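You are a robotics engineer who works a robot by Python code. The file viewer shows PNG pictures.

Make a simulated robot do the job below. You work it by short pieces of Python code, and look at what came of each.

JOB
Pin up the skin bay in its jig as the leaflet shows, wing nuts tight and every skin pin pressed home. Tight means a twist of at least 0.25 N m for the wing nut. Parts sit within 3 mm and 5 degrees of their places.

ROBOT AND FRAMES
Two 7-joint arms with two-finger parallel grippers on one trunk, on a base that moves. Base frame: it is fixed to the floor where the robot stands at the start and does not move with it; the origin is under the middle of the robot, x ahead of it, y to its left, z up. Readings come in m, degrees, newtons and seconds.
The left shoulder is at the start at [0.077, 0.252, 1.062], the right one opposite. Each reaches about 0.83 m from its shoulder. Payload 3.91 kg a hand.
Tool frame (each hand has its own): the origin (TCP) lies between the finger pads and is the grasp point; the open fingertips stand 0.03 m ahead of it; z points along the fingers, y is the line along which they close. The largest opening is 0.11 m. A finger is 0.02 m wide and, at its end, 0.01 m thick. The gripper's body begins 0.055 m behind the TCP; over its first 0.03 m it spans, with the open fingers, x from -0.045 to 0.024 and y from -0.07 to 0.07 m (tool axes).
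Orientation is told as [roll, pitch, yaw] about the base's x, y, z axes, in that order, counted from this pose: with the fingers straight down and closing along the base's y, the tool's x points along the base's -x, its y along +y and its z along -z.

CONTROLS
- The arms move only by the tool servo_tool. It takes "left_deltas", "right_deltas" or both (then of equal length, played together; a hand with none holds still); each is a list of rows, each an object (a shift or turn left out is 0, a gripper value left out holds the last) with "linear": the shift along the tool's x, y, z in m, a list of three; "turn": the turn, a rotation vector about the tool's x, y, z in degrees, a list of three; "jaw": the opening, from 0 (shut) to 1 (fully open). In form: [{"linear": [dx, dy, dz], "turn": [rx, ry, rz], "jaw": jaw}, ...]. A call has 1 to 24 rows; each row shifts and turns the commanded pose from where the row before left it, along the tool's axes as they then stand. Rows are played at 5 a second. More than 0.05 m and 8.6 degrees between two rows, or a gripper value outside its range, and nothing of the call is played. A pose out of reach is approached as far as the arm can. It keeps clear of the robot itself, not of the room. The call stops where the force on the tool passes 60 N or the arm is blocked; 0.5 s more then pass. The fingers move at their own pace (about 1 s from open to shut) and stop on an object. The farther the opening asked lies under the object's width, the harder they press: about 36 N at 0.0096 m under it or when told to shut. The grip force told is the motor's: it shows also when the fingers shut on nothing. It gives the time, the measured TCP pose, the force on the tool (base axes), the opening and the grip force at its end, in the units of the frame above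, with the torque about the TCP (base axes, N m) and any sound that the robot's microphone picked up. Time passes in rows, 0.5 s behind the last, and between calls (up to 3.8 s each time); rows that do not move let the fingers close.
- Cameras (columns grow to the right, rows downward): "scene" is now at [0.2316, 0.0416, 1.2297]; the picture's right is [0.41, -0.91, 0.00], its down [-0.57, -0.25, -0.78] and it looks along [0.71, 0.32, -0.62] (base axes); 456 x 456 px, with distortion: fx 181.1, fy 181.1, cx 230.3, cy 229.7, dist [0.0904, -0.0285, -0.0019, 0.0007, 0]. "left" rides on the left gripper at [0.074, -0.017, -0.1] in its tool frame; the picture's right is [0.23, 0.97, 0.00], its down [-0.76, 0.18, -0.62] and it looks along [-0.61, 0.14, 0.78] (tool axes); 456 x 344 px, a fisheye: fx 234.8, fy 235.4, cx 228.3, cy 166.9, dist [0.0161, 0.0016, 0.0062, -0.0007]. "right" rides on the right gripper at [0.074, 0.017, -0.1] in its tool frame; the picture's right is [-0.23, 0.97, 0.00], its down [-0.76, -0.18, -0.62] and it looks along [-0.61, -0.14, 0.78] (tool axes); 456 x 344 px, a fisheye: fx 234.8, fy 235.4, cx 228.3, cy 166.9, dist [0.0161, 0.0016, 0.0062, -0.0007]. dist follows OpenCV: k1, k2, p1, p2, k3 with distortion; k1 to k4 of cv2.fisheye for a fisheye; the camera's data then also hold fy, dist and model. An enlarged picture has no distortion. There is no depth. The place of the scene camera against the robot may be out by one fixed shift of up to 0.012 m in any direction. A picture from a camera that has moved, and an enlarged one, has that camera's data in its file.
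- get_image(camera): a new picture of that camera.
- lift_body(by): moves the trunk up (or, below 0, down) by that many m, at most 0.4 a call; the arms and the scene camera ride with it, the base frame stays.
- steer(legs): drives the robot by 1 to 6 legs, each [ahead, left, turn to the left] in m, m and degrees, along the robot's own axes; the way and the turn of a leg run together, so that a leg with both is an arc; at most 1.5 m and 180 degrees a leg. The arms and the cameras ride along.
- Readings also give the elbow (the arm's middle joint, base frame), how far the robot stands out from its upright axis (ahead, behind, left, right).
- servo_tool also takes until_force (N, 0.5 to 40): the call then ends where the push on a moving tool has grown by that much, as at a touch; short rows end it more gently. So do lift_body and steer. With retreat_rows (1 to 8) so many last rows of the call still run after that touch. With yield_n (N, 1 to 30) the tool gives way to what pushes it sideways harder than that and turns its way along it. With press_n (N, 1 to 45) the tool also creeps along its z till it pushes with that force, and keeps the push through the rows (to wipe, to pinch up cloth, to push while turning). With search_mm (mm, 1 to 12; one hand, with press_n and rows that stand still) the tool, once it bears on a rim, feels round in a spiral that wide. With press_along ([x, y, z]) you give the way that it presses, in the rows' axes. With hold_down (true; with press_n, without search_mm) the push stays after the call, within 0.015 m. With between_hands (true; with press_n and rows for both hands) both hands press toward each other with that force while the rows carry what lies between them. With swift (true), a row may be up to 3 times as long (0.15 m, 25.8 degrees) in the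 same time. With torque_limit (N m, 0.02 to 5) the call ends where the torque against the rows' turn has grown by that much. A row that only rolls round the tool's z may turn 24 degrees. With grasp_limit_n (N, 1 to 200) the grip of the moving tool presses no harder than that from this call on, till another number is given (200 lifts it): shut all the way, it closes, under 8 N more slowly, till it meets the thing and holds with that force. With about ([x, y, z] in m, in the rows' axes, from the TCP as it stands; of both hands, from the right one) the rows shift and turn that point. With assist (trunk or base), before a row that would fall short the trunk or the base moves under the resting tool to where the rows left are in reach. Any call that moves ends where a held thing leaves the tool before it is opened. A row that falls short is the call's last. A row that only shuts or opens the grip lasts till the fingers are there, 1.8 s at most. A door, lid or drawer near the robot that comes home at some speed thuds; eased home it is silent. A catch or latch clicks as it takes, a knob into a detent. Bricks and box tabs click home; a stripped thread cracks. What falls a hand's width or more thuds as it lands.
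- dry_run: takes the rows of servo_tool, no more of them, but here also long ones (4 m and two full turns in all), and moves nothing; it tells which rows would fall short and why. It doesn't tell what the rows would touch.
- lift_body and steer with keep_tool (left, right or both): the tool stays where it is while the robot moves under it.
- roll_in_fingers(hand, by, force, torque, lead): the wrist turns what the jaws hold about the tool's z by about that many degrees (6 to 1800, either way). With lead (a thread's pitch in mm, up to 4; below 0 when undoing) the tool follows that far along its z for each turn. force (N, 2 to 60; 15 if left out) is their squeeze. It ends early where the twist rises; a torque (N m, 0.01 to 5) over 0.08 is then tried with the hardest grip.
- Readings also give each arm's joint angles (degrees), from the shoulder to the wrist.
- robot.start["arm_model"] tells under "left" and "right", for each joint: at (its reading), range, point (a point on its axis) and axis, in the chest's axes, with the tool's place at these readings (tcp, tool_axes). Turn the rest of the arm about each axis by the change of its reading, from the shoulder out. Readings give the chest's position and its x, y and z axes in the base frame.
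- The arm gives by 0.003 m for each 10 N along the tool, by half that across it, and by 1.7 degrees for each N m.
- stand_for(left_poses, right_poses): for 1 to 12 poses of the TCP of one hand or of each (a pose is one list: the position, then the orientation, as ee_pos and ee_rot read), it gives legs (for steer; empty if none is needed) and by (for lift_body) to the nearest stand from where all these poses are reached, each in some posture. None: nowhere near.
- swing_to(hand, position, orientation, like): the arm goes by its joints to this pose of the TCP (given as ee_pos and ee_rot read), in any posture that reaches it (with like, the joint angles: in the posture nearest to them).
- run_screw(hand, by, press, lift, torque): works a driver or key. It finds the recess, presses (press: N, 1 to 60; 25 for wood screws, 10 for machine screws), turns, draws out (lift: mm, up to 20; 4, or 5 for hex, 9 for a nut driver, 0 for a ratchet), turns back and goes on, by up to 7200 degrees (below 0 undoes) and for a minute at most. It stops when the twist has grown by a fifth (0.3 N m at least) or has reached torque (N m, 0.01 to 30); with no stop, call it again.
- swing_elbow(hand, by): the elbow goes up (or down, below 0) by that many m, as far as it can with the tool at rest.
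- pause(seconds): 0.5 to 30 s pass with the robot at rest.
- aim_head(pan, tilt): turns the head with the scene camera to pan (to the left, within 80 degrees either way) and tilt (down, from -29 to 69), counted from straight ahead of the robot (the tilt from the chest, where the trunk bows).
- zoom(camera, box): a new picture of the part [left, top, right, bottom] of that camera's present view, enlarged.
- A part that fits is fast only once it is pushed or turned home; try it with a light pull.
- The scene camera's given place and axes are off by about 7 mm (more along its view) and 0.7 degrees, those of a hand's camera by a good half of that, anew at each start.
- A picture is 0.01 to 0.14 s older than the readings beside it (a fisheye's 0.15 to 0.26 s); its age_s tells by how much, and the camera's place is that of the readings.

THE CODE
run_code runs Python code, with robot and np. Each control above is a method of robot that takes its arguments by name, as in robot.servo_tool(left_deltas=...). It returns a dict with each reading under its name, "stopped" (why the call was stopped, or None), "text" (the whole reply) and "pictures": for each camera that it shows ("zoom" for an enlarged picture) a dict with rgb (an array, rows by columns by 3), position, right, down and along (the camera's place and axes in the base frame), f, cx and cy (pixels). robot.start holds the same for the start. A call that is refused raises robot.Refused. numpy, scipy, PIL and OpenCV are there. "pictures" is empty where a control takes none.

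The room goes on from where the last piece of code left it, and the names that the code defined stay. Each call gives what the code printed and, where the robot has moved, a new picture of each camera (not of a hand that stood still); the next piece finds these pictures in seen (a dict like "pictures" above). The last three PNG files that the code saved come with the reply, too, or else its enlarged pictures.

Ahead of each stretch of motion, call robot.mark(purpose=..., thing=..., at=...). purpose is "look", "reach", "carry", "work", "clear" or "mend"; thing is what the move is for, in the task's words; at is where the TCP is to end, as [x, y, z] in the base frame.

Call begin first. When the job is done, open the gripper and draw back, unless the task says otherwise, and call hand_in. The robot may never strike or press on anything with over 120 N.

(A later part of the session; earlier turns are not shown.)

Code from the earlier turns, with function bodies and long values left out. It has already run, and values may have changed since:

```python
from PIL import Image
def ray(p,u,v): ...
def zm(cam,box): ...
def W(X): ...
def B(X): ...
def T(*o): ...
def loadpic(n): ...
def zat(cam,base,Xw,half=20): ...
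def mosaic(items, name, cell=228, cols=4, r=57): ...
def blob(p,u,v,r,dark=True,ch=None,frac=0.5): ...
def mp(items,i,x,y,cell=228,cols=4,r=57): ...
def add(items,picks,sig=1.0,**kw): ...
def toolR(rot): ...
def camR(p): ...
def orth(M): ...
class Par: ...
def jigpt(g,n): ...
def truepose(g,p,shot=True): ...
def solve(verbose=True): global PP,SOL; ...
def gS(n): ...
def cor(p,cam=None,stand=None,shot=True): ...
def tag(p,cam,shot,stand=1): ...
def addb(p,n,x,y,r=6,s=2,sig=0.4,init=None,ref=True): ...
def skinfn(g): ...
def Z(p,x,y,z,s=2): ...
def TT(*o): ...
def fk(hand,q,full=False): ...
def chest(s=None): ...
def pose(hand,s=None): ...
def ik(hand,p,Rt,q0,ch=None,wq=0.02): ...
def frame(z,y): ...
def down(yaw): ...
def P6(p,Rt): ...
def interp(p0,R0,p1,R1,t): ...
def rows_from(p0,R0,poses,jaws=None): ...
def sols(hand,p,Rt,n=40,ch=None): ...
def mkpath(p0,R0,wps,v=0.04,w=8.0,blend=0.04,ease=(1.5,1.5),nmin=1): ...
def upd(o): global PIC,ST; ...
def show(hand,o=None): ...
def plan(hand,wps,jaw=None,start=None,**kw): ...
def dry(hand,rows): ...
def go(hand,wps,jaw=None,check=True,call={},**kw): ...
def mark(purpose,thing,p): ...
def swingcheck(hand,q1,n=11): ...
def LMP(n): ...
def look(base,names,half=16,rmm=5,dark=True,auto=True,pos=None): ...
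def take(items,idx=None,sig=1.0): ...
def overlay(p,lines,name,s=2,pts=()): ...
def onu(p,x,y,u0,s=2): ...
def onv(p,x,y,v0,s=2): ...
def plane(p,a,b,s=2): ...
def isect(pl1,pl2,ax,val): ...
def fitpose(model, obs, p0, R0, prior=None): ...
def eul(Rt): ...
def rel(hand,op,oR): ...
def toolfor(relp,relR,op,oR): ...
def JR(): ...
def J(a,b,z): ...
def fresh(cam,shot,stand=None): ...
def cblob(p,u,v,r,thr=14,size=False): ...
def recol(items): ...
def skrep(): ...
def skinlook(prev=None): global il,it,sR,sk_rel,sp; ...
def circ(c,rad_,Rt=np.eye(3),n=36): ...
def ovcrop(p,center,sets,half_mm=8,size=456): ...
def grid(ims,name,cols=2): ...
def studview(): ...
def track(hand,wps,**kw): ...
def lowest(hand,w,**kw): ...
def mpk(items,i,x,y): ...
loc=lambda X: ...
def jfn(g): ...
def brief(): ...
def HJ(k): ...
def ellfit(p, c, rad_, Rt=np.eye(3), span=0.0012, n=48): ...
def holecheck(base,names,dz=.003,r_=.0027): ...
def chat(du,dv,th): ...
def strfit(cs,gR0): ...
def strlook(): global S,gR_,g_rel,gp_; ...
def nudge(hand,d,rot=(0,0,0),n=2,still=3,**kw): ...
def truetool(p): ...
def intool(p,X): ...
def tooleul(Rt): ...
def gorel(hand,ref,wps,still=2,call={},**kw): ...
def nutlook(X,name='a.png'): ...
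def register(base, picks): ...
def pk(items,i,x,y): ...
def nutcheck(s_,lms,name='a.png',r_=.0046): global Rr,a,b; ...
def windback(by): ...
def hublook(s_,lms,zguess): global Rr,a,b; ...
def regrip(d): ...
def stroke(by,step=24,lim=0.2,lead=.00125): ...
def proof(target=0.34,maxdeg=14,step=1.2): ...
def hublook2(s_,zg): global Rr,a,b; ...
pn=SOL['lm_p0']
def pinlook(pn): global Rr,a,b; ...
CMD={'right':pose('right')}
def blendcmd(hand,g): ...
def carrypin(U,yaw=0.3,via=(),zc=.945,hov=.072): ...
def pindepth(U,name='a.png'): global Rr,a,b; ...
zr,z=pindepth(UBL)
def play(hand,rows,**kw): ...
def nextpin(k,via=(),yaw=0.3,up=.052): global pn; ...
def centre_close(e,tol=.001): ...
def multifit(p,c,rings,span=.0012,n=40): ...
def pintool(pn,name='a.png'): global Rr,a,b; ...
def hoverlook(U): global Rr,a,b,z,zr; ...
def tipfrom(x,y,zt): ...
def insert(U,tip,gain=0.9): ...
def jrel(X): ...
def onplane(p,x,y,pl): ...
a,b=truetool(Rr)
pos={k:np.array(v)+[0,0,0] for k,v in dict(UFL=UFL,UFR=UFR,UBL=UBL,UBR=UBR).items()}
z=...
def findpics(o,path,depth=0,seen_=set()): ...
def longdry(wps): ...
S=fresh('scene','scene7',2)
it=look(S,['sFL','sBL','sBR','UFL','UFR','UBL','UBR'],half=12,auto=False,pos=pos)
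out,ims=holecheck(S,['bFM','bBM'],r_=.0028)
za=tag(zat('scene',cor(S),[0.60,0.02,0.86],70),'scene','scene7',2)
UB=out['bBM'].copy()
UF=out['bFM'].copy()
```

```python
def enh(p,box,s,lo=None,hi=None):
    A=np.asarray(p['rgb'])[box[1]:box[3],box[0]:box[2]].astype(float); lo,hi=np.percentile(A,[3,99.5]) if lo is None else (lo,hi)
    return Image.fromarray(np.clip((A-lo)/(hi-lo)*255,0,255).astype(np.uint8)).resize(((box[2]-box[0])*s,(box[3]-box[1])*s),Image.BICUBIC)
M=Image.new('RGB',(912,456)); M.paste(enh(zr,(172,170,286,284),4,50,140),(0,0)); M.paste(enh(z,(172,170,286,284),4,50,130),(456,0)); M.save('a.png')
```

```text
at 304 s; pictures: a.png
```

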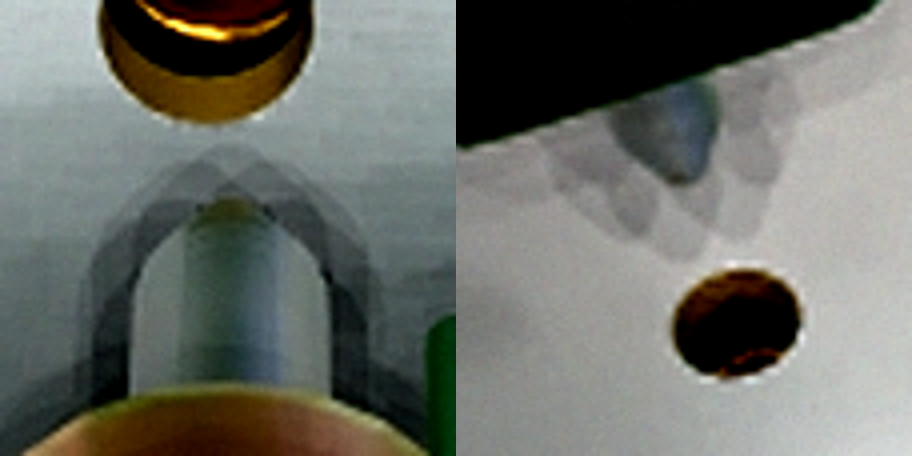

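```python
c,sc=ellfit(z,UB,.0028); print('scene hole off',np.round((c-UB)*1000,2),sc)
o1,d1=ray(cor(zr),229.5,221); o2,d2=ray(cor(z),227.7,214.5)
o1,d1,o2,d2=W(o1),W(d1),W(o2)-(c-UB),W(d2)
t=np.linalg.lstsq(np.c_[d1,-d2],o2-o1,rcond=None)[0]; P1=o1+t[0]*d1;P2=o2+t[1]*d2
print('tip vs hole W mm',np.round((P1-UB)*1000,2),np.round((P2-UB)*1000,2)); print('in tool',np.round((P1-a)@b*1000,2),np.round((P2-a)@b*1000,2))
for zt in (.058,.0593,.0608): print(zt,np.round(tipfrom(229.5,221,zt)*1000,2))
```

```text
scene hole off [ 0.  -0.1  0. ] 69.575745
tip vs hole W mm [-0.76 -0.19 12.01] [-0.41  0.28 12.25]
in tool [ 0.25 -0.06 59.96] [-0.21 -0.41 59.71]
0.058 [ 1.13  0.16 58.  ]
0.0593 [ 0.55  0.02 59.3 ]
0.0608 [-0.13 -0.15 60.8 ]
at 304 s; pictures: none, as the robot has not moved
```

```python
ok=insert(UB,np.array([0.0000,-0.0001,.0599])); print(ok)
```

```text
tip [ 0.  -0.1 59.9] to go [ 0.06 -0.73 12.06]
right t 306.4 pos [0.681  0.0086 0.8915] rot [ 0.2  0.2 90.2] F [ 0.3  0.  -2.1] M [-0.01 -0.03  0.01] gap 0.0114 grip 35.6 q [117.  33. -82. 115.  89. -97.   6.] stopped stopped in row 10 (right hand): the force on the tool changed by as much as was asked; the commanded pose now lies on the row's line, as far along as the tool got
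    ["right joints allow a turn about the tool's z of: [160.0, -170.0]", "stopped in row 10 (right hand): the force on the tool changed by as much as was asked; the commanded pose now lies on the row's line, as far along as the tool got"]
depth in hole mm 20.3
right t 307.6 pos [0.6806 0.0078 0.8882] rot [-0.2 -0.1 90.1] F [-1.  -3.2 23.2] M [-0.13  0.06 -0.01] gap 0.0114 grip 36.0 q [116.  33. -82. 115.  88. -97.   6.] stopped None
    ["right joints allow a turn about the tool's z of: [170.0, -170.0]", 'heard: snap']
flange in tool [ 1.87  1.05 38.09]
right t 308.5 pos [0.6807 0.008  0.8882] rot [ 0.1 -0.1 90.2] F [ 0.4 -1.3  2.6] M [0.05 0.01 0.  ] gap 0.0114 grip 36.2 q [116.  33. -82. 115.  88. -97.   6.] stopped None
    ["right joints allow a turn about the tool's z of: [160.0, -170.0]"]
rise under pull mm 0.00
True
at 308 s; pictures: scene, right, a.png
```

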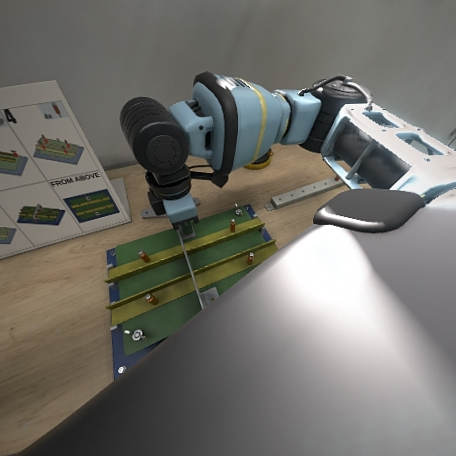

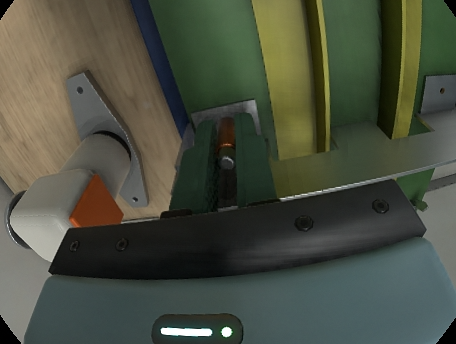

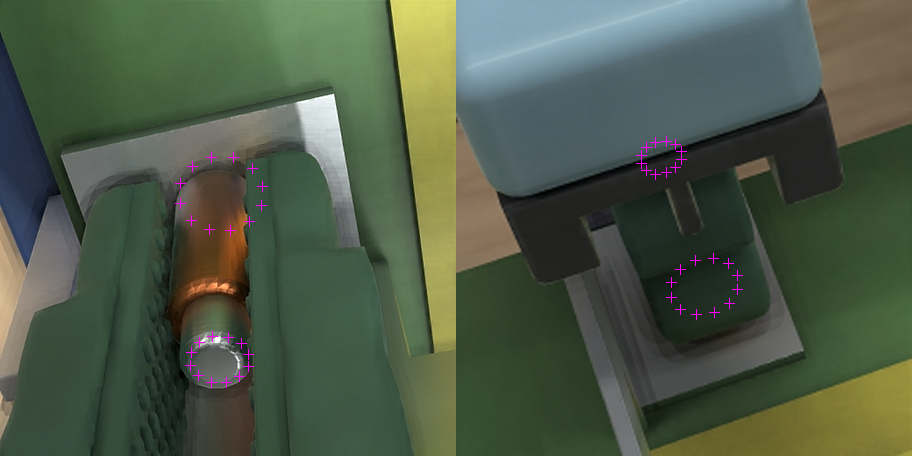

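```python
o=play('right',[{'linear':[0,0,0],'jaw':0.02/0.11}])
p,Rt=CMD['right']; Rd=down(90.3)
pn=SOL['lm_p5']; tg=np.r_[pn[:2]+[.0012,0],.8605]
w=[(p+[0,0,.058],Rt,0.025,0.008),(np.array([.69,-.19,.955]),Rd),(tg+[0,0,.07],Rd,None,0.02),(tg+[0,0,.035],Rd,0.02,.008),(tg,Rd,0.012)]
rows=plan('right',w,start=(p,Rt),jaw=[(1.2,0.025)],v=0.045,ease=(2,2))+[{'linear':[0,0,0]}]*2
t=dry('right',rows);print(len(rows),t)
assert t.startswith('every')
mark('reach','skin pin',tg); o=play('right',rows); e=pintool(pn)
```

```text
right t 309.0 pos [0.6808 0.01   0.8884] rot [ 0.1 -0.1 90.2] F [-0.6 -0.   0.6] M [-0.01  0.03  0.02] gap 0.0203 grip 0.0 q [116.  33. -82. 115.  88. -97.   6.] stopped None
    ["right joints allow a turn about the tool's z of: [160.0, -170.0]"]
    off command mm [ 0.1  2.1 -0.3] [ 0.16  0.04 -0.07]
22 every row is in reach
right t 313.5 pos [ 0.7036 -0.4699  0.8609] rot [-0.  -0.2 90.2] F [-1.1  0.7 -0.8] M [-0.01  0.02 -0.01] gap 0.0256 grip 0.1 q [113. 102. -85. 108.  91. -86. -69.] stopped None
    ["right joints allow a turn about the tool's z of: [240.0, -100.0]"]
    off command mm [-1.   1.1  0.4] [ 0.2  0.  -0.1]
pin top in tool mm [ 1.68  0.77 -3.96] model [-0.39  0.31 -3.96] score 36
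at 314 s; pictures: scene, right, a.png
```

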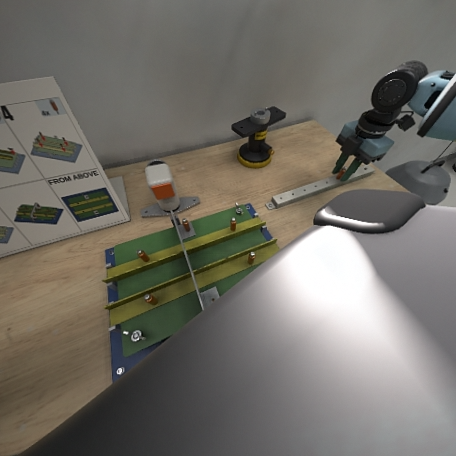

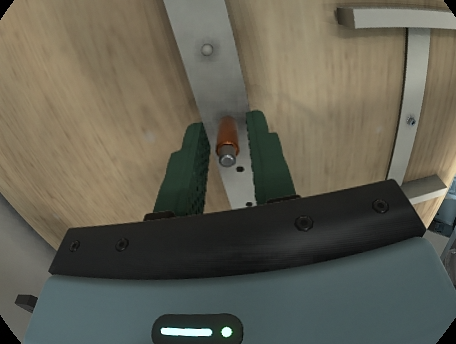

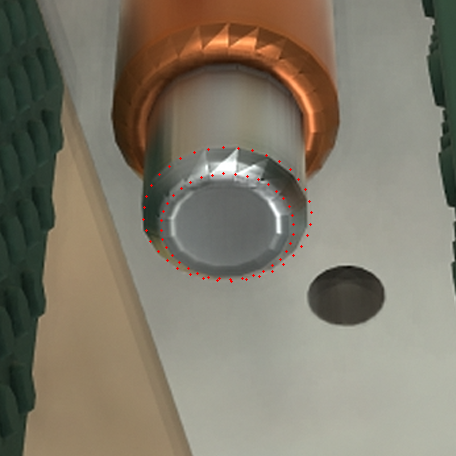

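```python
o=play('right',[{'linear':[0,0,0],'jaw':0.0}]); e=pintool(pn)
p,Rt=CMD['right']
for via in ([[.68,-.2,.96],[.585,-.03,.958]],[[.66,-.17,.96]],[[.67,-.2,.96],[.56,-.01,.958]]):
    for yaw in (90.3,):
        Rd=down(yaw); zc=.945
        w=[(np.r_[p[:2],zc-.01],Rt,0.02,0.02)]+[(np.array(x,float),Rd) for x in via]+[(np.r_[UF[:2],zc],Rd,None,0.012),(UF+[0,0,.072],Rd,0.008),(UF+[0,0,.033],Rd,0.02)]
        rows=plan('right',w,start=(p,Rt),v=0.04,ease=(2,2))
        print(via,len(rows),dry('right',rows))
        track('right',w)
print(o['chest position'],W(o['chest position']))
```

```text
right t 314.1 pos [ 0.7036 -0.47    0.8608] rot [-0.  -0.2 90.2] F [ 0.3 -1.  -0.2] M [-0.05 -0.03  0.03] gap 0.0115 grip 35.8 q [113. 102. -85. 108.  91. -86. -69.] stopped None
    ["right joints allow a turn about the tool's z of: [240.0, -100.0]"]
    off command mm [-0.6  0.7  0.2] [ 0.14  0.   -0.07]
pin top in tool mm [ 1.51  0.13 -4.16] model [-0.39  0.3  -4.16] score 39
[[0.68, -0.2, 0.96], [0.585, -0.03, 0.958]] 24 every row is in reach
[ 0.704 -0.47   0.935] [118. 101. -76. 108.  94. -99. -69.] err 0.0 worst 0.0 elbow [ 0.41 -0.55  1.07]
[ 0.68 -0.2   0.96] [ 123.   70.  -73.  129.  101. -103.  -15.] err 0.0 worst 0.0 elbow [ 0.57 -0.48  1.07]
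[ 0.585 -0.03   0.958] [127.  36. -77. 134. 104. -99.  24.] err 0.0 worst 0.0 elbow [ 0.68 -0.32  1.09]
[0.508 0.007 0.945] [128.  22. -79. 139. 104. -95.  42.] err 0.0 worst 0.0 elbow [ 0.69 -0.24  1.1 ]
[0.508 0.007 0.922] [126.  22. -82. 140. 100. -94.  43.] err 0.0 worst 0.0 elbow [ 0.7  -0.24  1.09]
[0.508 0.007 0.883] [122.  22. -87. 141.  92. -92.  43.] err 0.0 worst 0.0 elbow [ 0.7  -0.24  1.06]
[[0.66, -0.17, 0.96]] 24 every row is in reach
[ 0.704 -0.47   0.935] [118. 101. -76. 108.  94. -99. -69.] err 0.0 worst 0.0 elbow [ 0.41 -0.55  1.07]
[ 0.66 -0.17  0.96] [ 123.   66.  -73.  132.  103. -103.   -7.] err 0.0 worst 0.0 elbow [ 0.59 -0.46  1.08]
[0.508 0.007 0.945] [129.  22. -79. 139. 104. -94.  42.] err 0.0 worst 0.0 elbow [ 0.69 -0.24  1.1 ]
[0.508 0.007 0.922] [126.  22. -82. 140. 100. -93.  43.] err 0.0 worst 0.0 elbow [ 0.7  -0.24  1.09]
[0.508 0.007 0.883] [122.  23. -88. 141.  92. -92.  43.] err 0.0 worst 0.0 elbow [ 0.7  -0.24  1.06]
[[0.67, -0.2, 0.96], [0.56, -0.01, 0.958]] 24 every row is in reach
[ 0.704 -0.47   0.935] [118. 101. -76. 108.  94. -99. -69.] err 0.0 worst 0.0 elbow [ 0.41 -0.55  1.07]
[ 0.67 -0.2   0.96] [ 123.   71.  -73.  131.  102. -103.  -14.] err 0.0 worst 0.0 elbow [ 0.57 -0.48  1.07]
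[ 0.56  -0.01   0.958] [128.  31. -77. 135. 105. -98.  30.] err 0.0 worst 0.0 elbow [ 0.69 -0.29  1.1 ]
[0.508 0.007 0.945] [129.  22. -79. 139. 104. -94.  42.] err 0.0 worst 0.0 elbow [ 0.69 -0.24  1.1 ]
[0.508 0.007 0.922] [126.  22. -82. 140. 100. -93.  43.] err 0.0 worst 0.0 elbow [ 0.7  -0.24  1.09]
[0.508 0.007 0.883] [122.  23. -87. 141.  92. -92.  43.] err 0.0 worst 0.0 elbow [ 0.7  -0.24  1.06]
[0.2097, 0.1898, 1.0737] [0.2823 0.0175 1.0737]
at 314 s; pictures: scene, right, a.png
```

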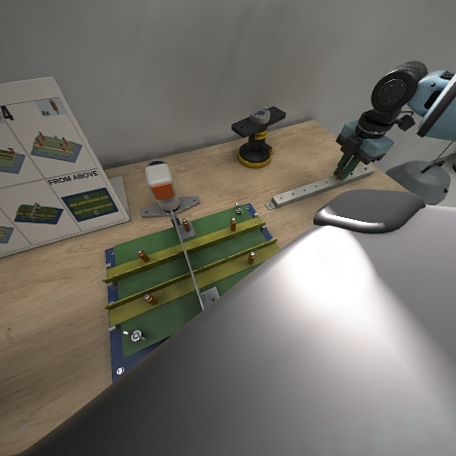

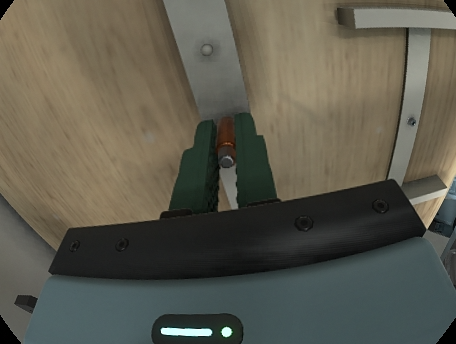

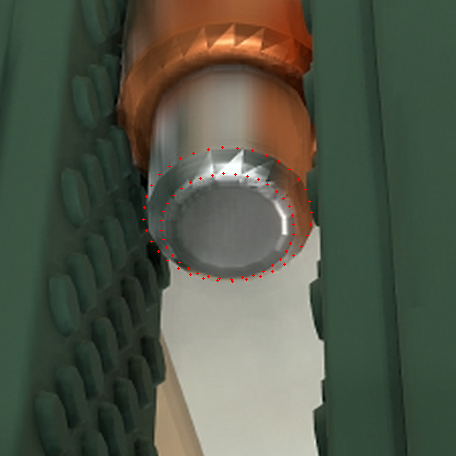

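```python
o=carrypin(UF,yaw=90.3,via=[([.66,-.17,.966],90.3)],zc=.955)
hoverlook(UF)
M=Image.new('RGB',(912,456)); M.paste(enh(zr,(172,170,286,284),4),(0,0)); M.paste(enh(z,(172,170,286,284),4),(456,0)); M.save('b.png')
```

```text
28 every row is in reach
right t 320.3 pos [0.5077 0.0057 0.9215] rot [-0.1  0.2 90.2] F [ 0.   0.2 -0.2] M [ 0.01 -0.03  0.03] gap 0.0115 grip 36.0 q [126.  22. -82. 140. 100. -94.  43.] stopped None
    ["right joints allow a turn about the tool's z of: [130.0, -210.0]"]
    off command mm [-0.8 -1.5 -1. ] [-0.2 -0.1 -0.1]
hole score 54.783817
shot [ 0.75 -0.37 -0.08] [ 0.01 -0.05 -0.02] res [0.04]
hole in tool [-1.31 -0.58 70.84] [-0.11  0.18 90.34]
at 320 s; pictures: scene, right, a.png, b.png
```

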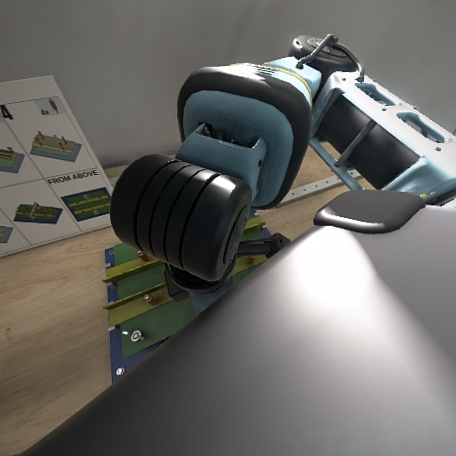

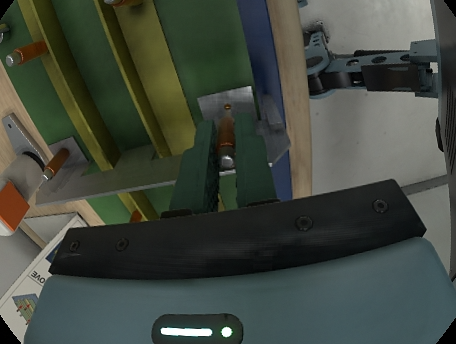

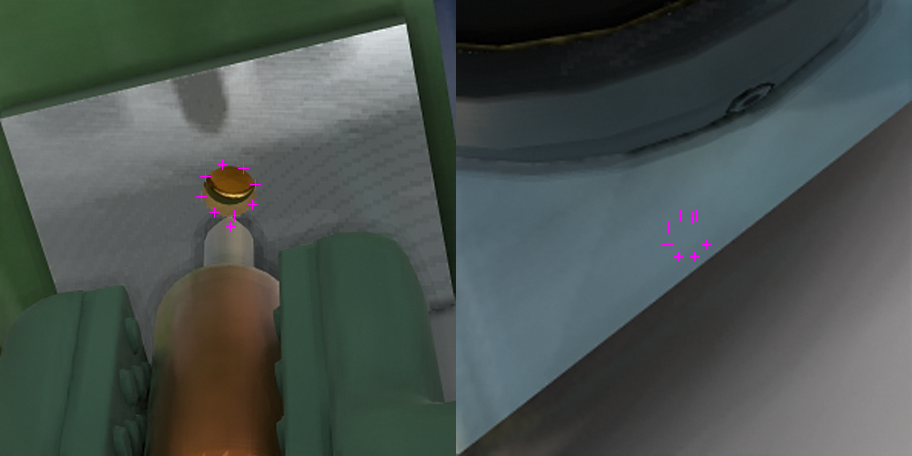

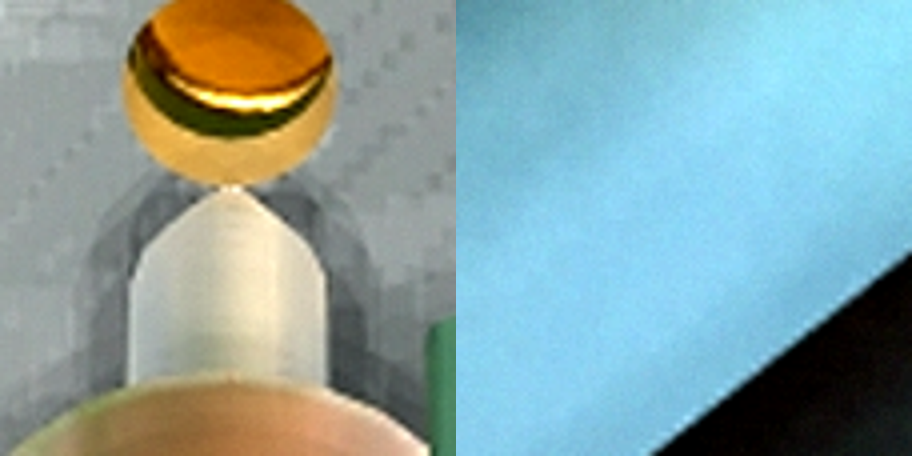

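```python
tip=tipfrom(229.5,218,.0605)+[.0001,-.0001,0]
ok=insert(UF,tip); print(ok)
```

```text
tip [ 0.42 -0.14 60.5 ] to go [-1.73 -0.44 10.34]
right t 322.7 pos [0.5085 0.0094 0.8933] rot [-0.1  0.2 90.2] F [-0.3  0.4 -2. ] M [ 0.    0.02 -0.04] gap 0.0115 grip 36.4 q [123.  22. -85. 141.  94. -93.  43.] stopped stopped in row 10 (right hand): the force on the tool changed by as much as was asked; the commanded pose now lies on the row's line, as far along as the tool got
    ["right joints allow a turn about the tool's z of: [130.0, -210.0]", "stopped in row 10 (right hand): the force on the tool changed by as much as was asked; the commanded pose now lies on the row's line, as far along as the tool got"]
depth in hole mm 17.9
right t 324.1 pos [0.5081 0.0077 0.8871] rot [ 0.   0.1 90.3] F [-2.5 -3.3 23. ] M [-0.08  0.13  0.02] gap 0.0116 grip 36.0 q [122.  22. -86. 141.  93. -93.  43.] stopped None
    ["right joints allow a turn about the tool's z of: [130.0, -210.0]", 'heard: snap']
flange in tool [ 1.14  0.02 38.14]
right t 324.8 pos [0.5082 0.0077 0.8872] rot [ 0.1  0.1 90.3] F [-2.7  0.6 -7.1] M [ 0.09  0.12 -0.02] gap 0.0115 grip 36.0 q [122.  22. -86. 141.  93. -93.  43.] stopped None
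    ["right joints allow a turn about the tool's z of: [130.0, -210.0]"]
rise under pull mm 0.10
True
at 325 s; pictures: scene, right, a.png
```

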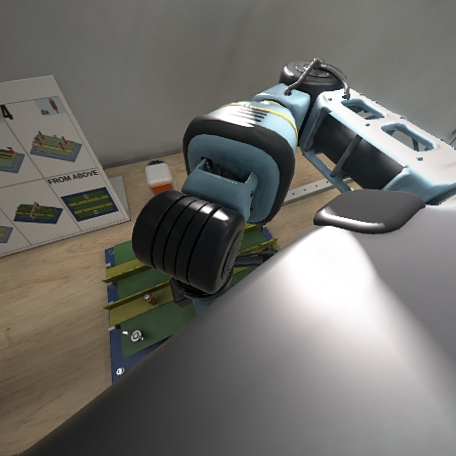

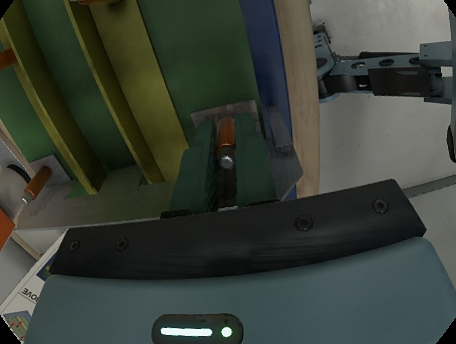

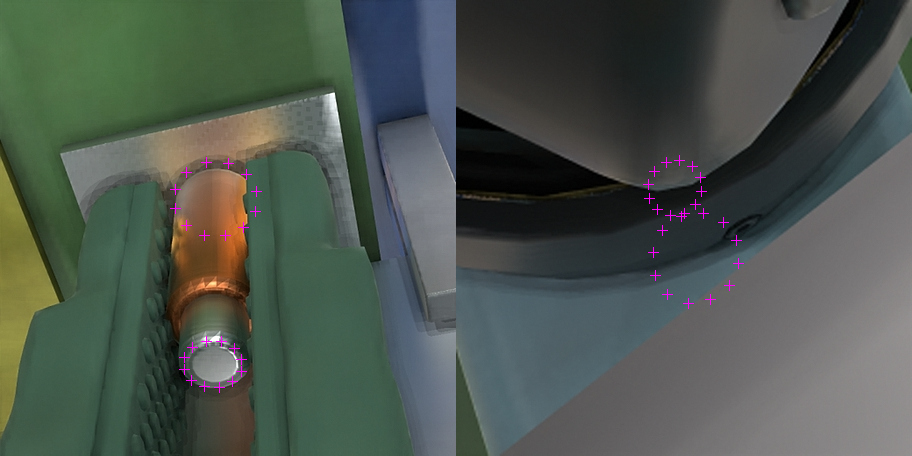

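```python
p,Rt=CMD['right']; Rd=down(90.3); end=np.array([.67,-.30,1.02])
w=[(p+[0,0,.065],Rt,0.025,0.01),(np.array([.65,-.15,1.0]),down(70)),(end,down(45))]
rows=plan('right',w,start=(p,Rt),jaw=[(1.35,0.08)],v=0.04,ease=(2,3))
t=dry('right',rows);print(len(rows),t); track('right',w)
assert t.startswith('every')
mark('clear','skin pin',end)
o=play('right',[{'linear':[0,0,0],'jaw':0.02/0.11}])
o=play('right',rows)
```

```text
15 every row is in reach
[0.508 0.008 0.953] [129.  22. -77. 139. 106. -96.  43.] err 0.0 worst 0.0 elbow [ 0.69 -0.24  1.11]
[ 0.65 -0.15  1.  ] [ 129.   61.  -70.  131.  109. -107.   18.] err 0.0 worst 0.0 elbow [ 0.61 -0.44  1.09]
[ 0.67 -0.3   1.02] [ 130.   85.  -68.  125.  108. -113.   14.] err 0.0 worst 0.0 elbow [ 0.5  -0.52  1.08]
right t 325.8 pos [0.5082 0.0077 0.8873] rot [ 0.2  0.1 90.3] F [-0.3  0.5  0.1] M [-0.01  0.01 -0.02] gap 0.0204 grip 0.1 q [122.  22. -86. 141.  93. -93.  43.] stopped None
    ["right joints allow a turn about the tool's z of: [130.0, -210.0]"]
    off command mm [ 0.   0.  -0.4] [-0.04  0.23  0.03]
right t 329.5 pos [ 0.6721 -0.2982  1.0237] rot [ 0.2  0.  45. ] F [-0.7 -0.1 -1. ] M [-0.03  0.02  0.  ] gap 0.08 grip 0.0 q [ 127.   84.  -64.  124.  108. -114.   15.] stopped None
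    ["right joints allow a turn about the tool's z of: [150.0, -180.0]"]
    off command mm [1.9 1.8 3.9] [ 0.15  0.07 -0.01]
at 329 s; pictures: scene, right
```

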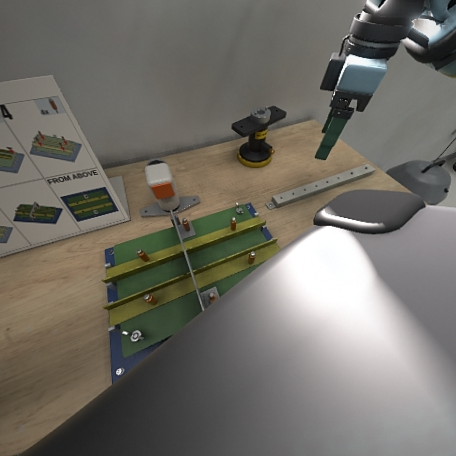

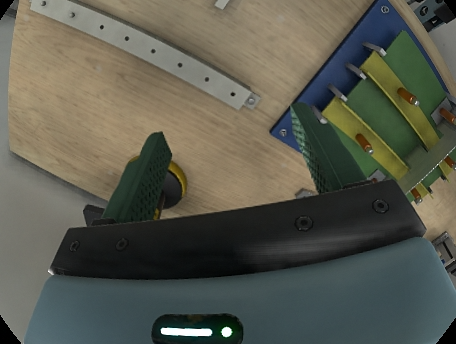

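```python
S=fresh('scene','scene7',2)
pos['UB']=np.r_[UB[:2],.8925]; pos['UF']=np.r_[UF[:2],.8925]
it=look(S,['sFL','sBR','UFL','UFR','UBL','UBR','UB','UF'],half=12,auto=False,pos=pos); mosaic(it,'a.png')
za=zm('scene',[90,180,300,390]); Image.fromarray(za['rgb']).resize((912,912),Image.LANCZOS).save('b.png')
zl=zm('scene',[0,70,190,260]); Image.fromarray(zl['rgb']).resize((912,912),Image.LANCZOS).save('c.png')
```

```text
at 329 s; pictures: a.png, b.png, c.png
```

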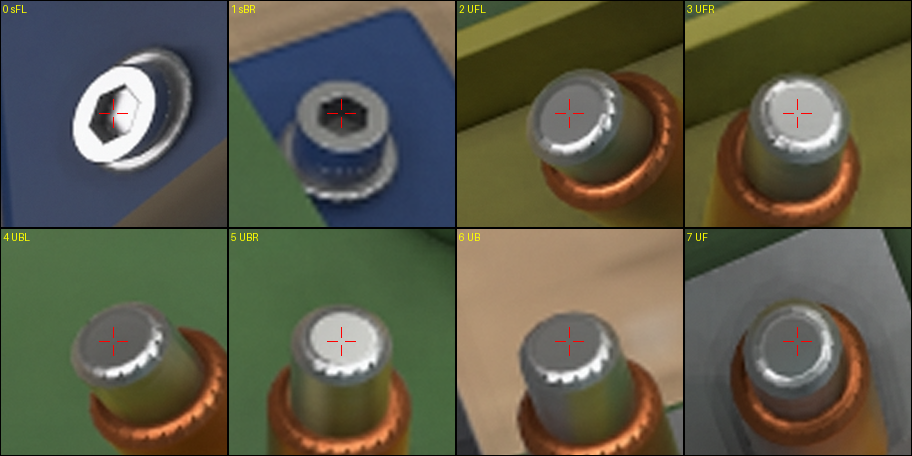

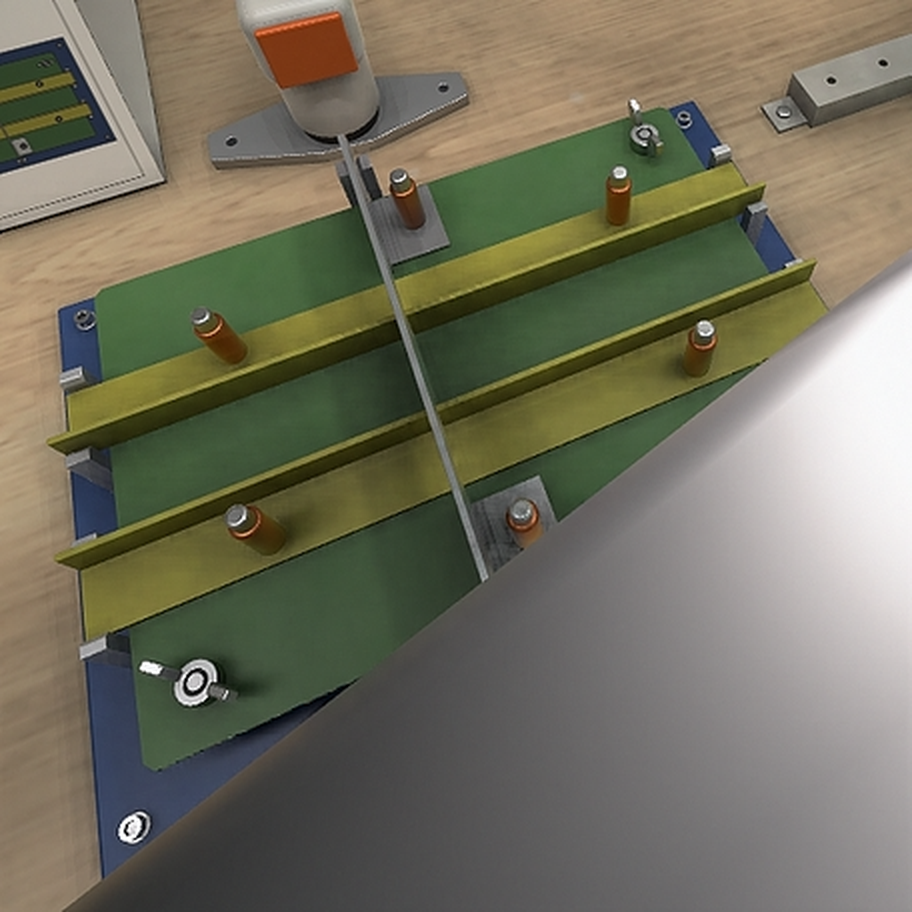

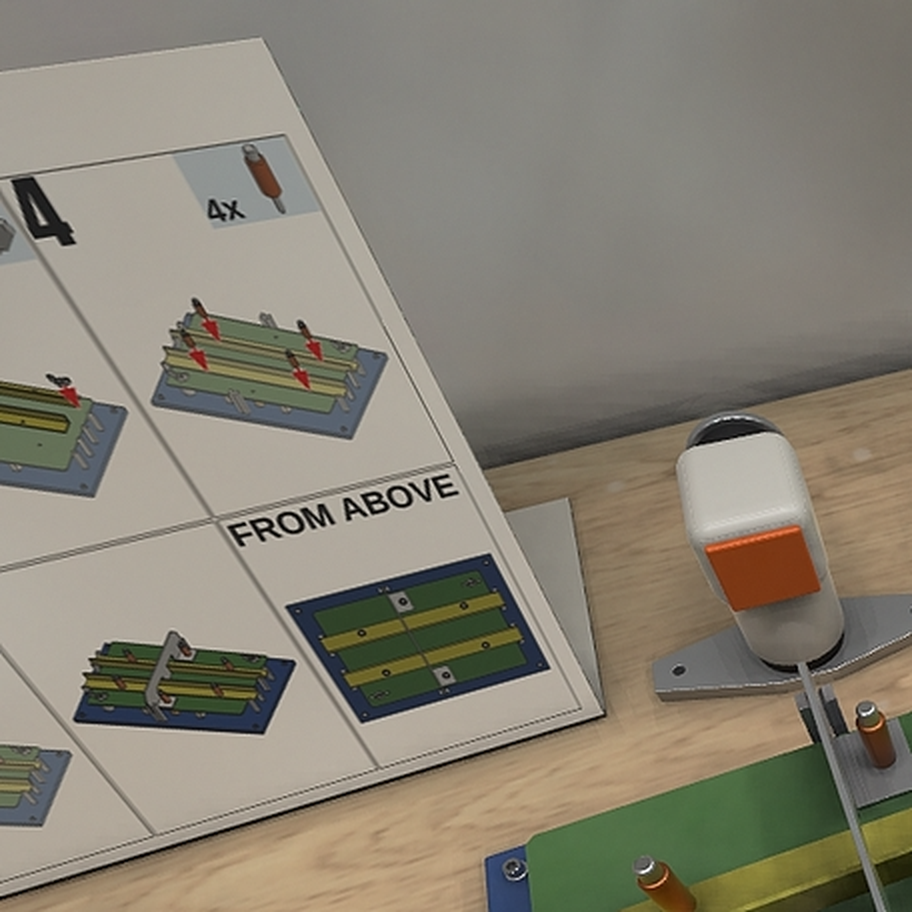

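Request:
hand_in()

```text
Handed in.
```

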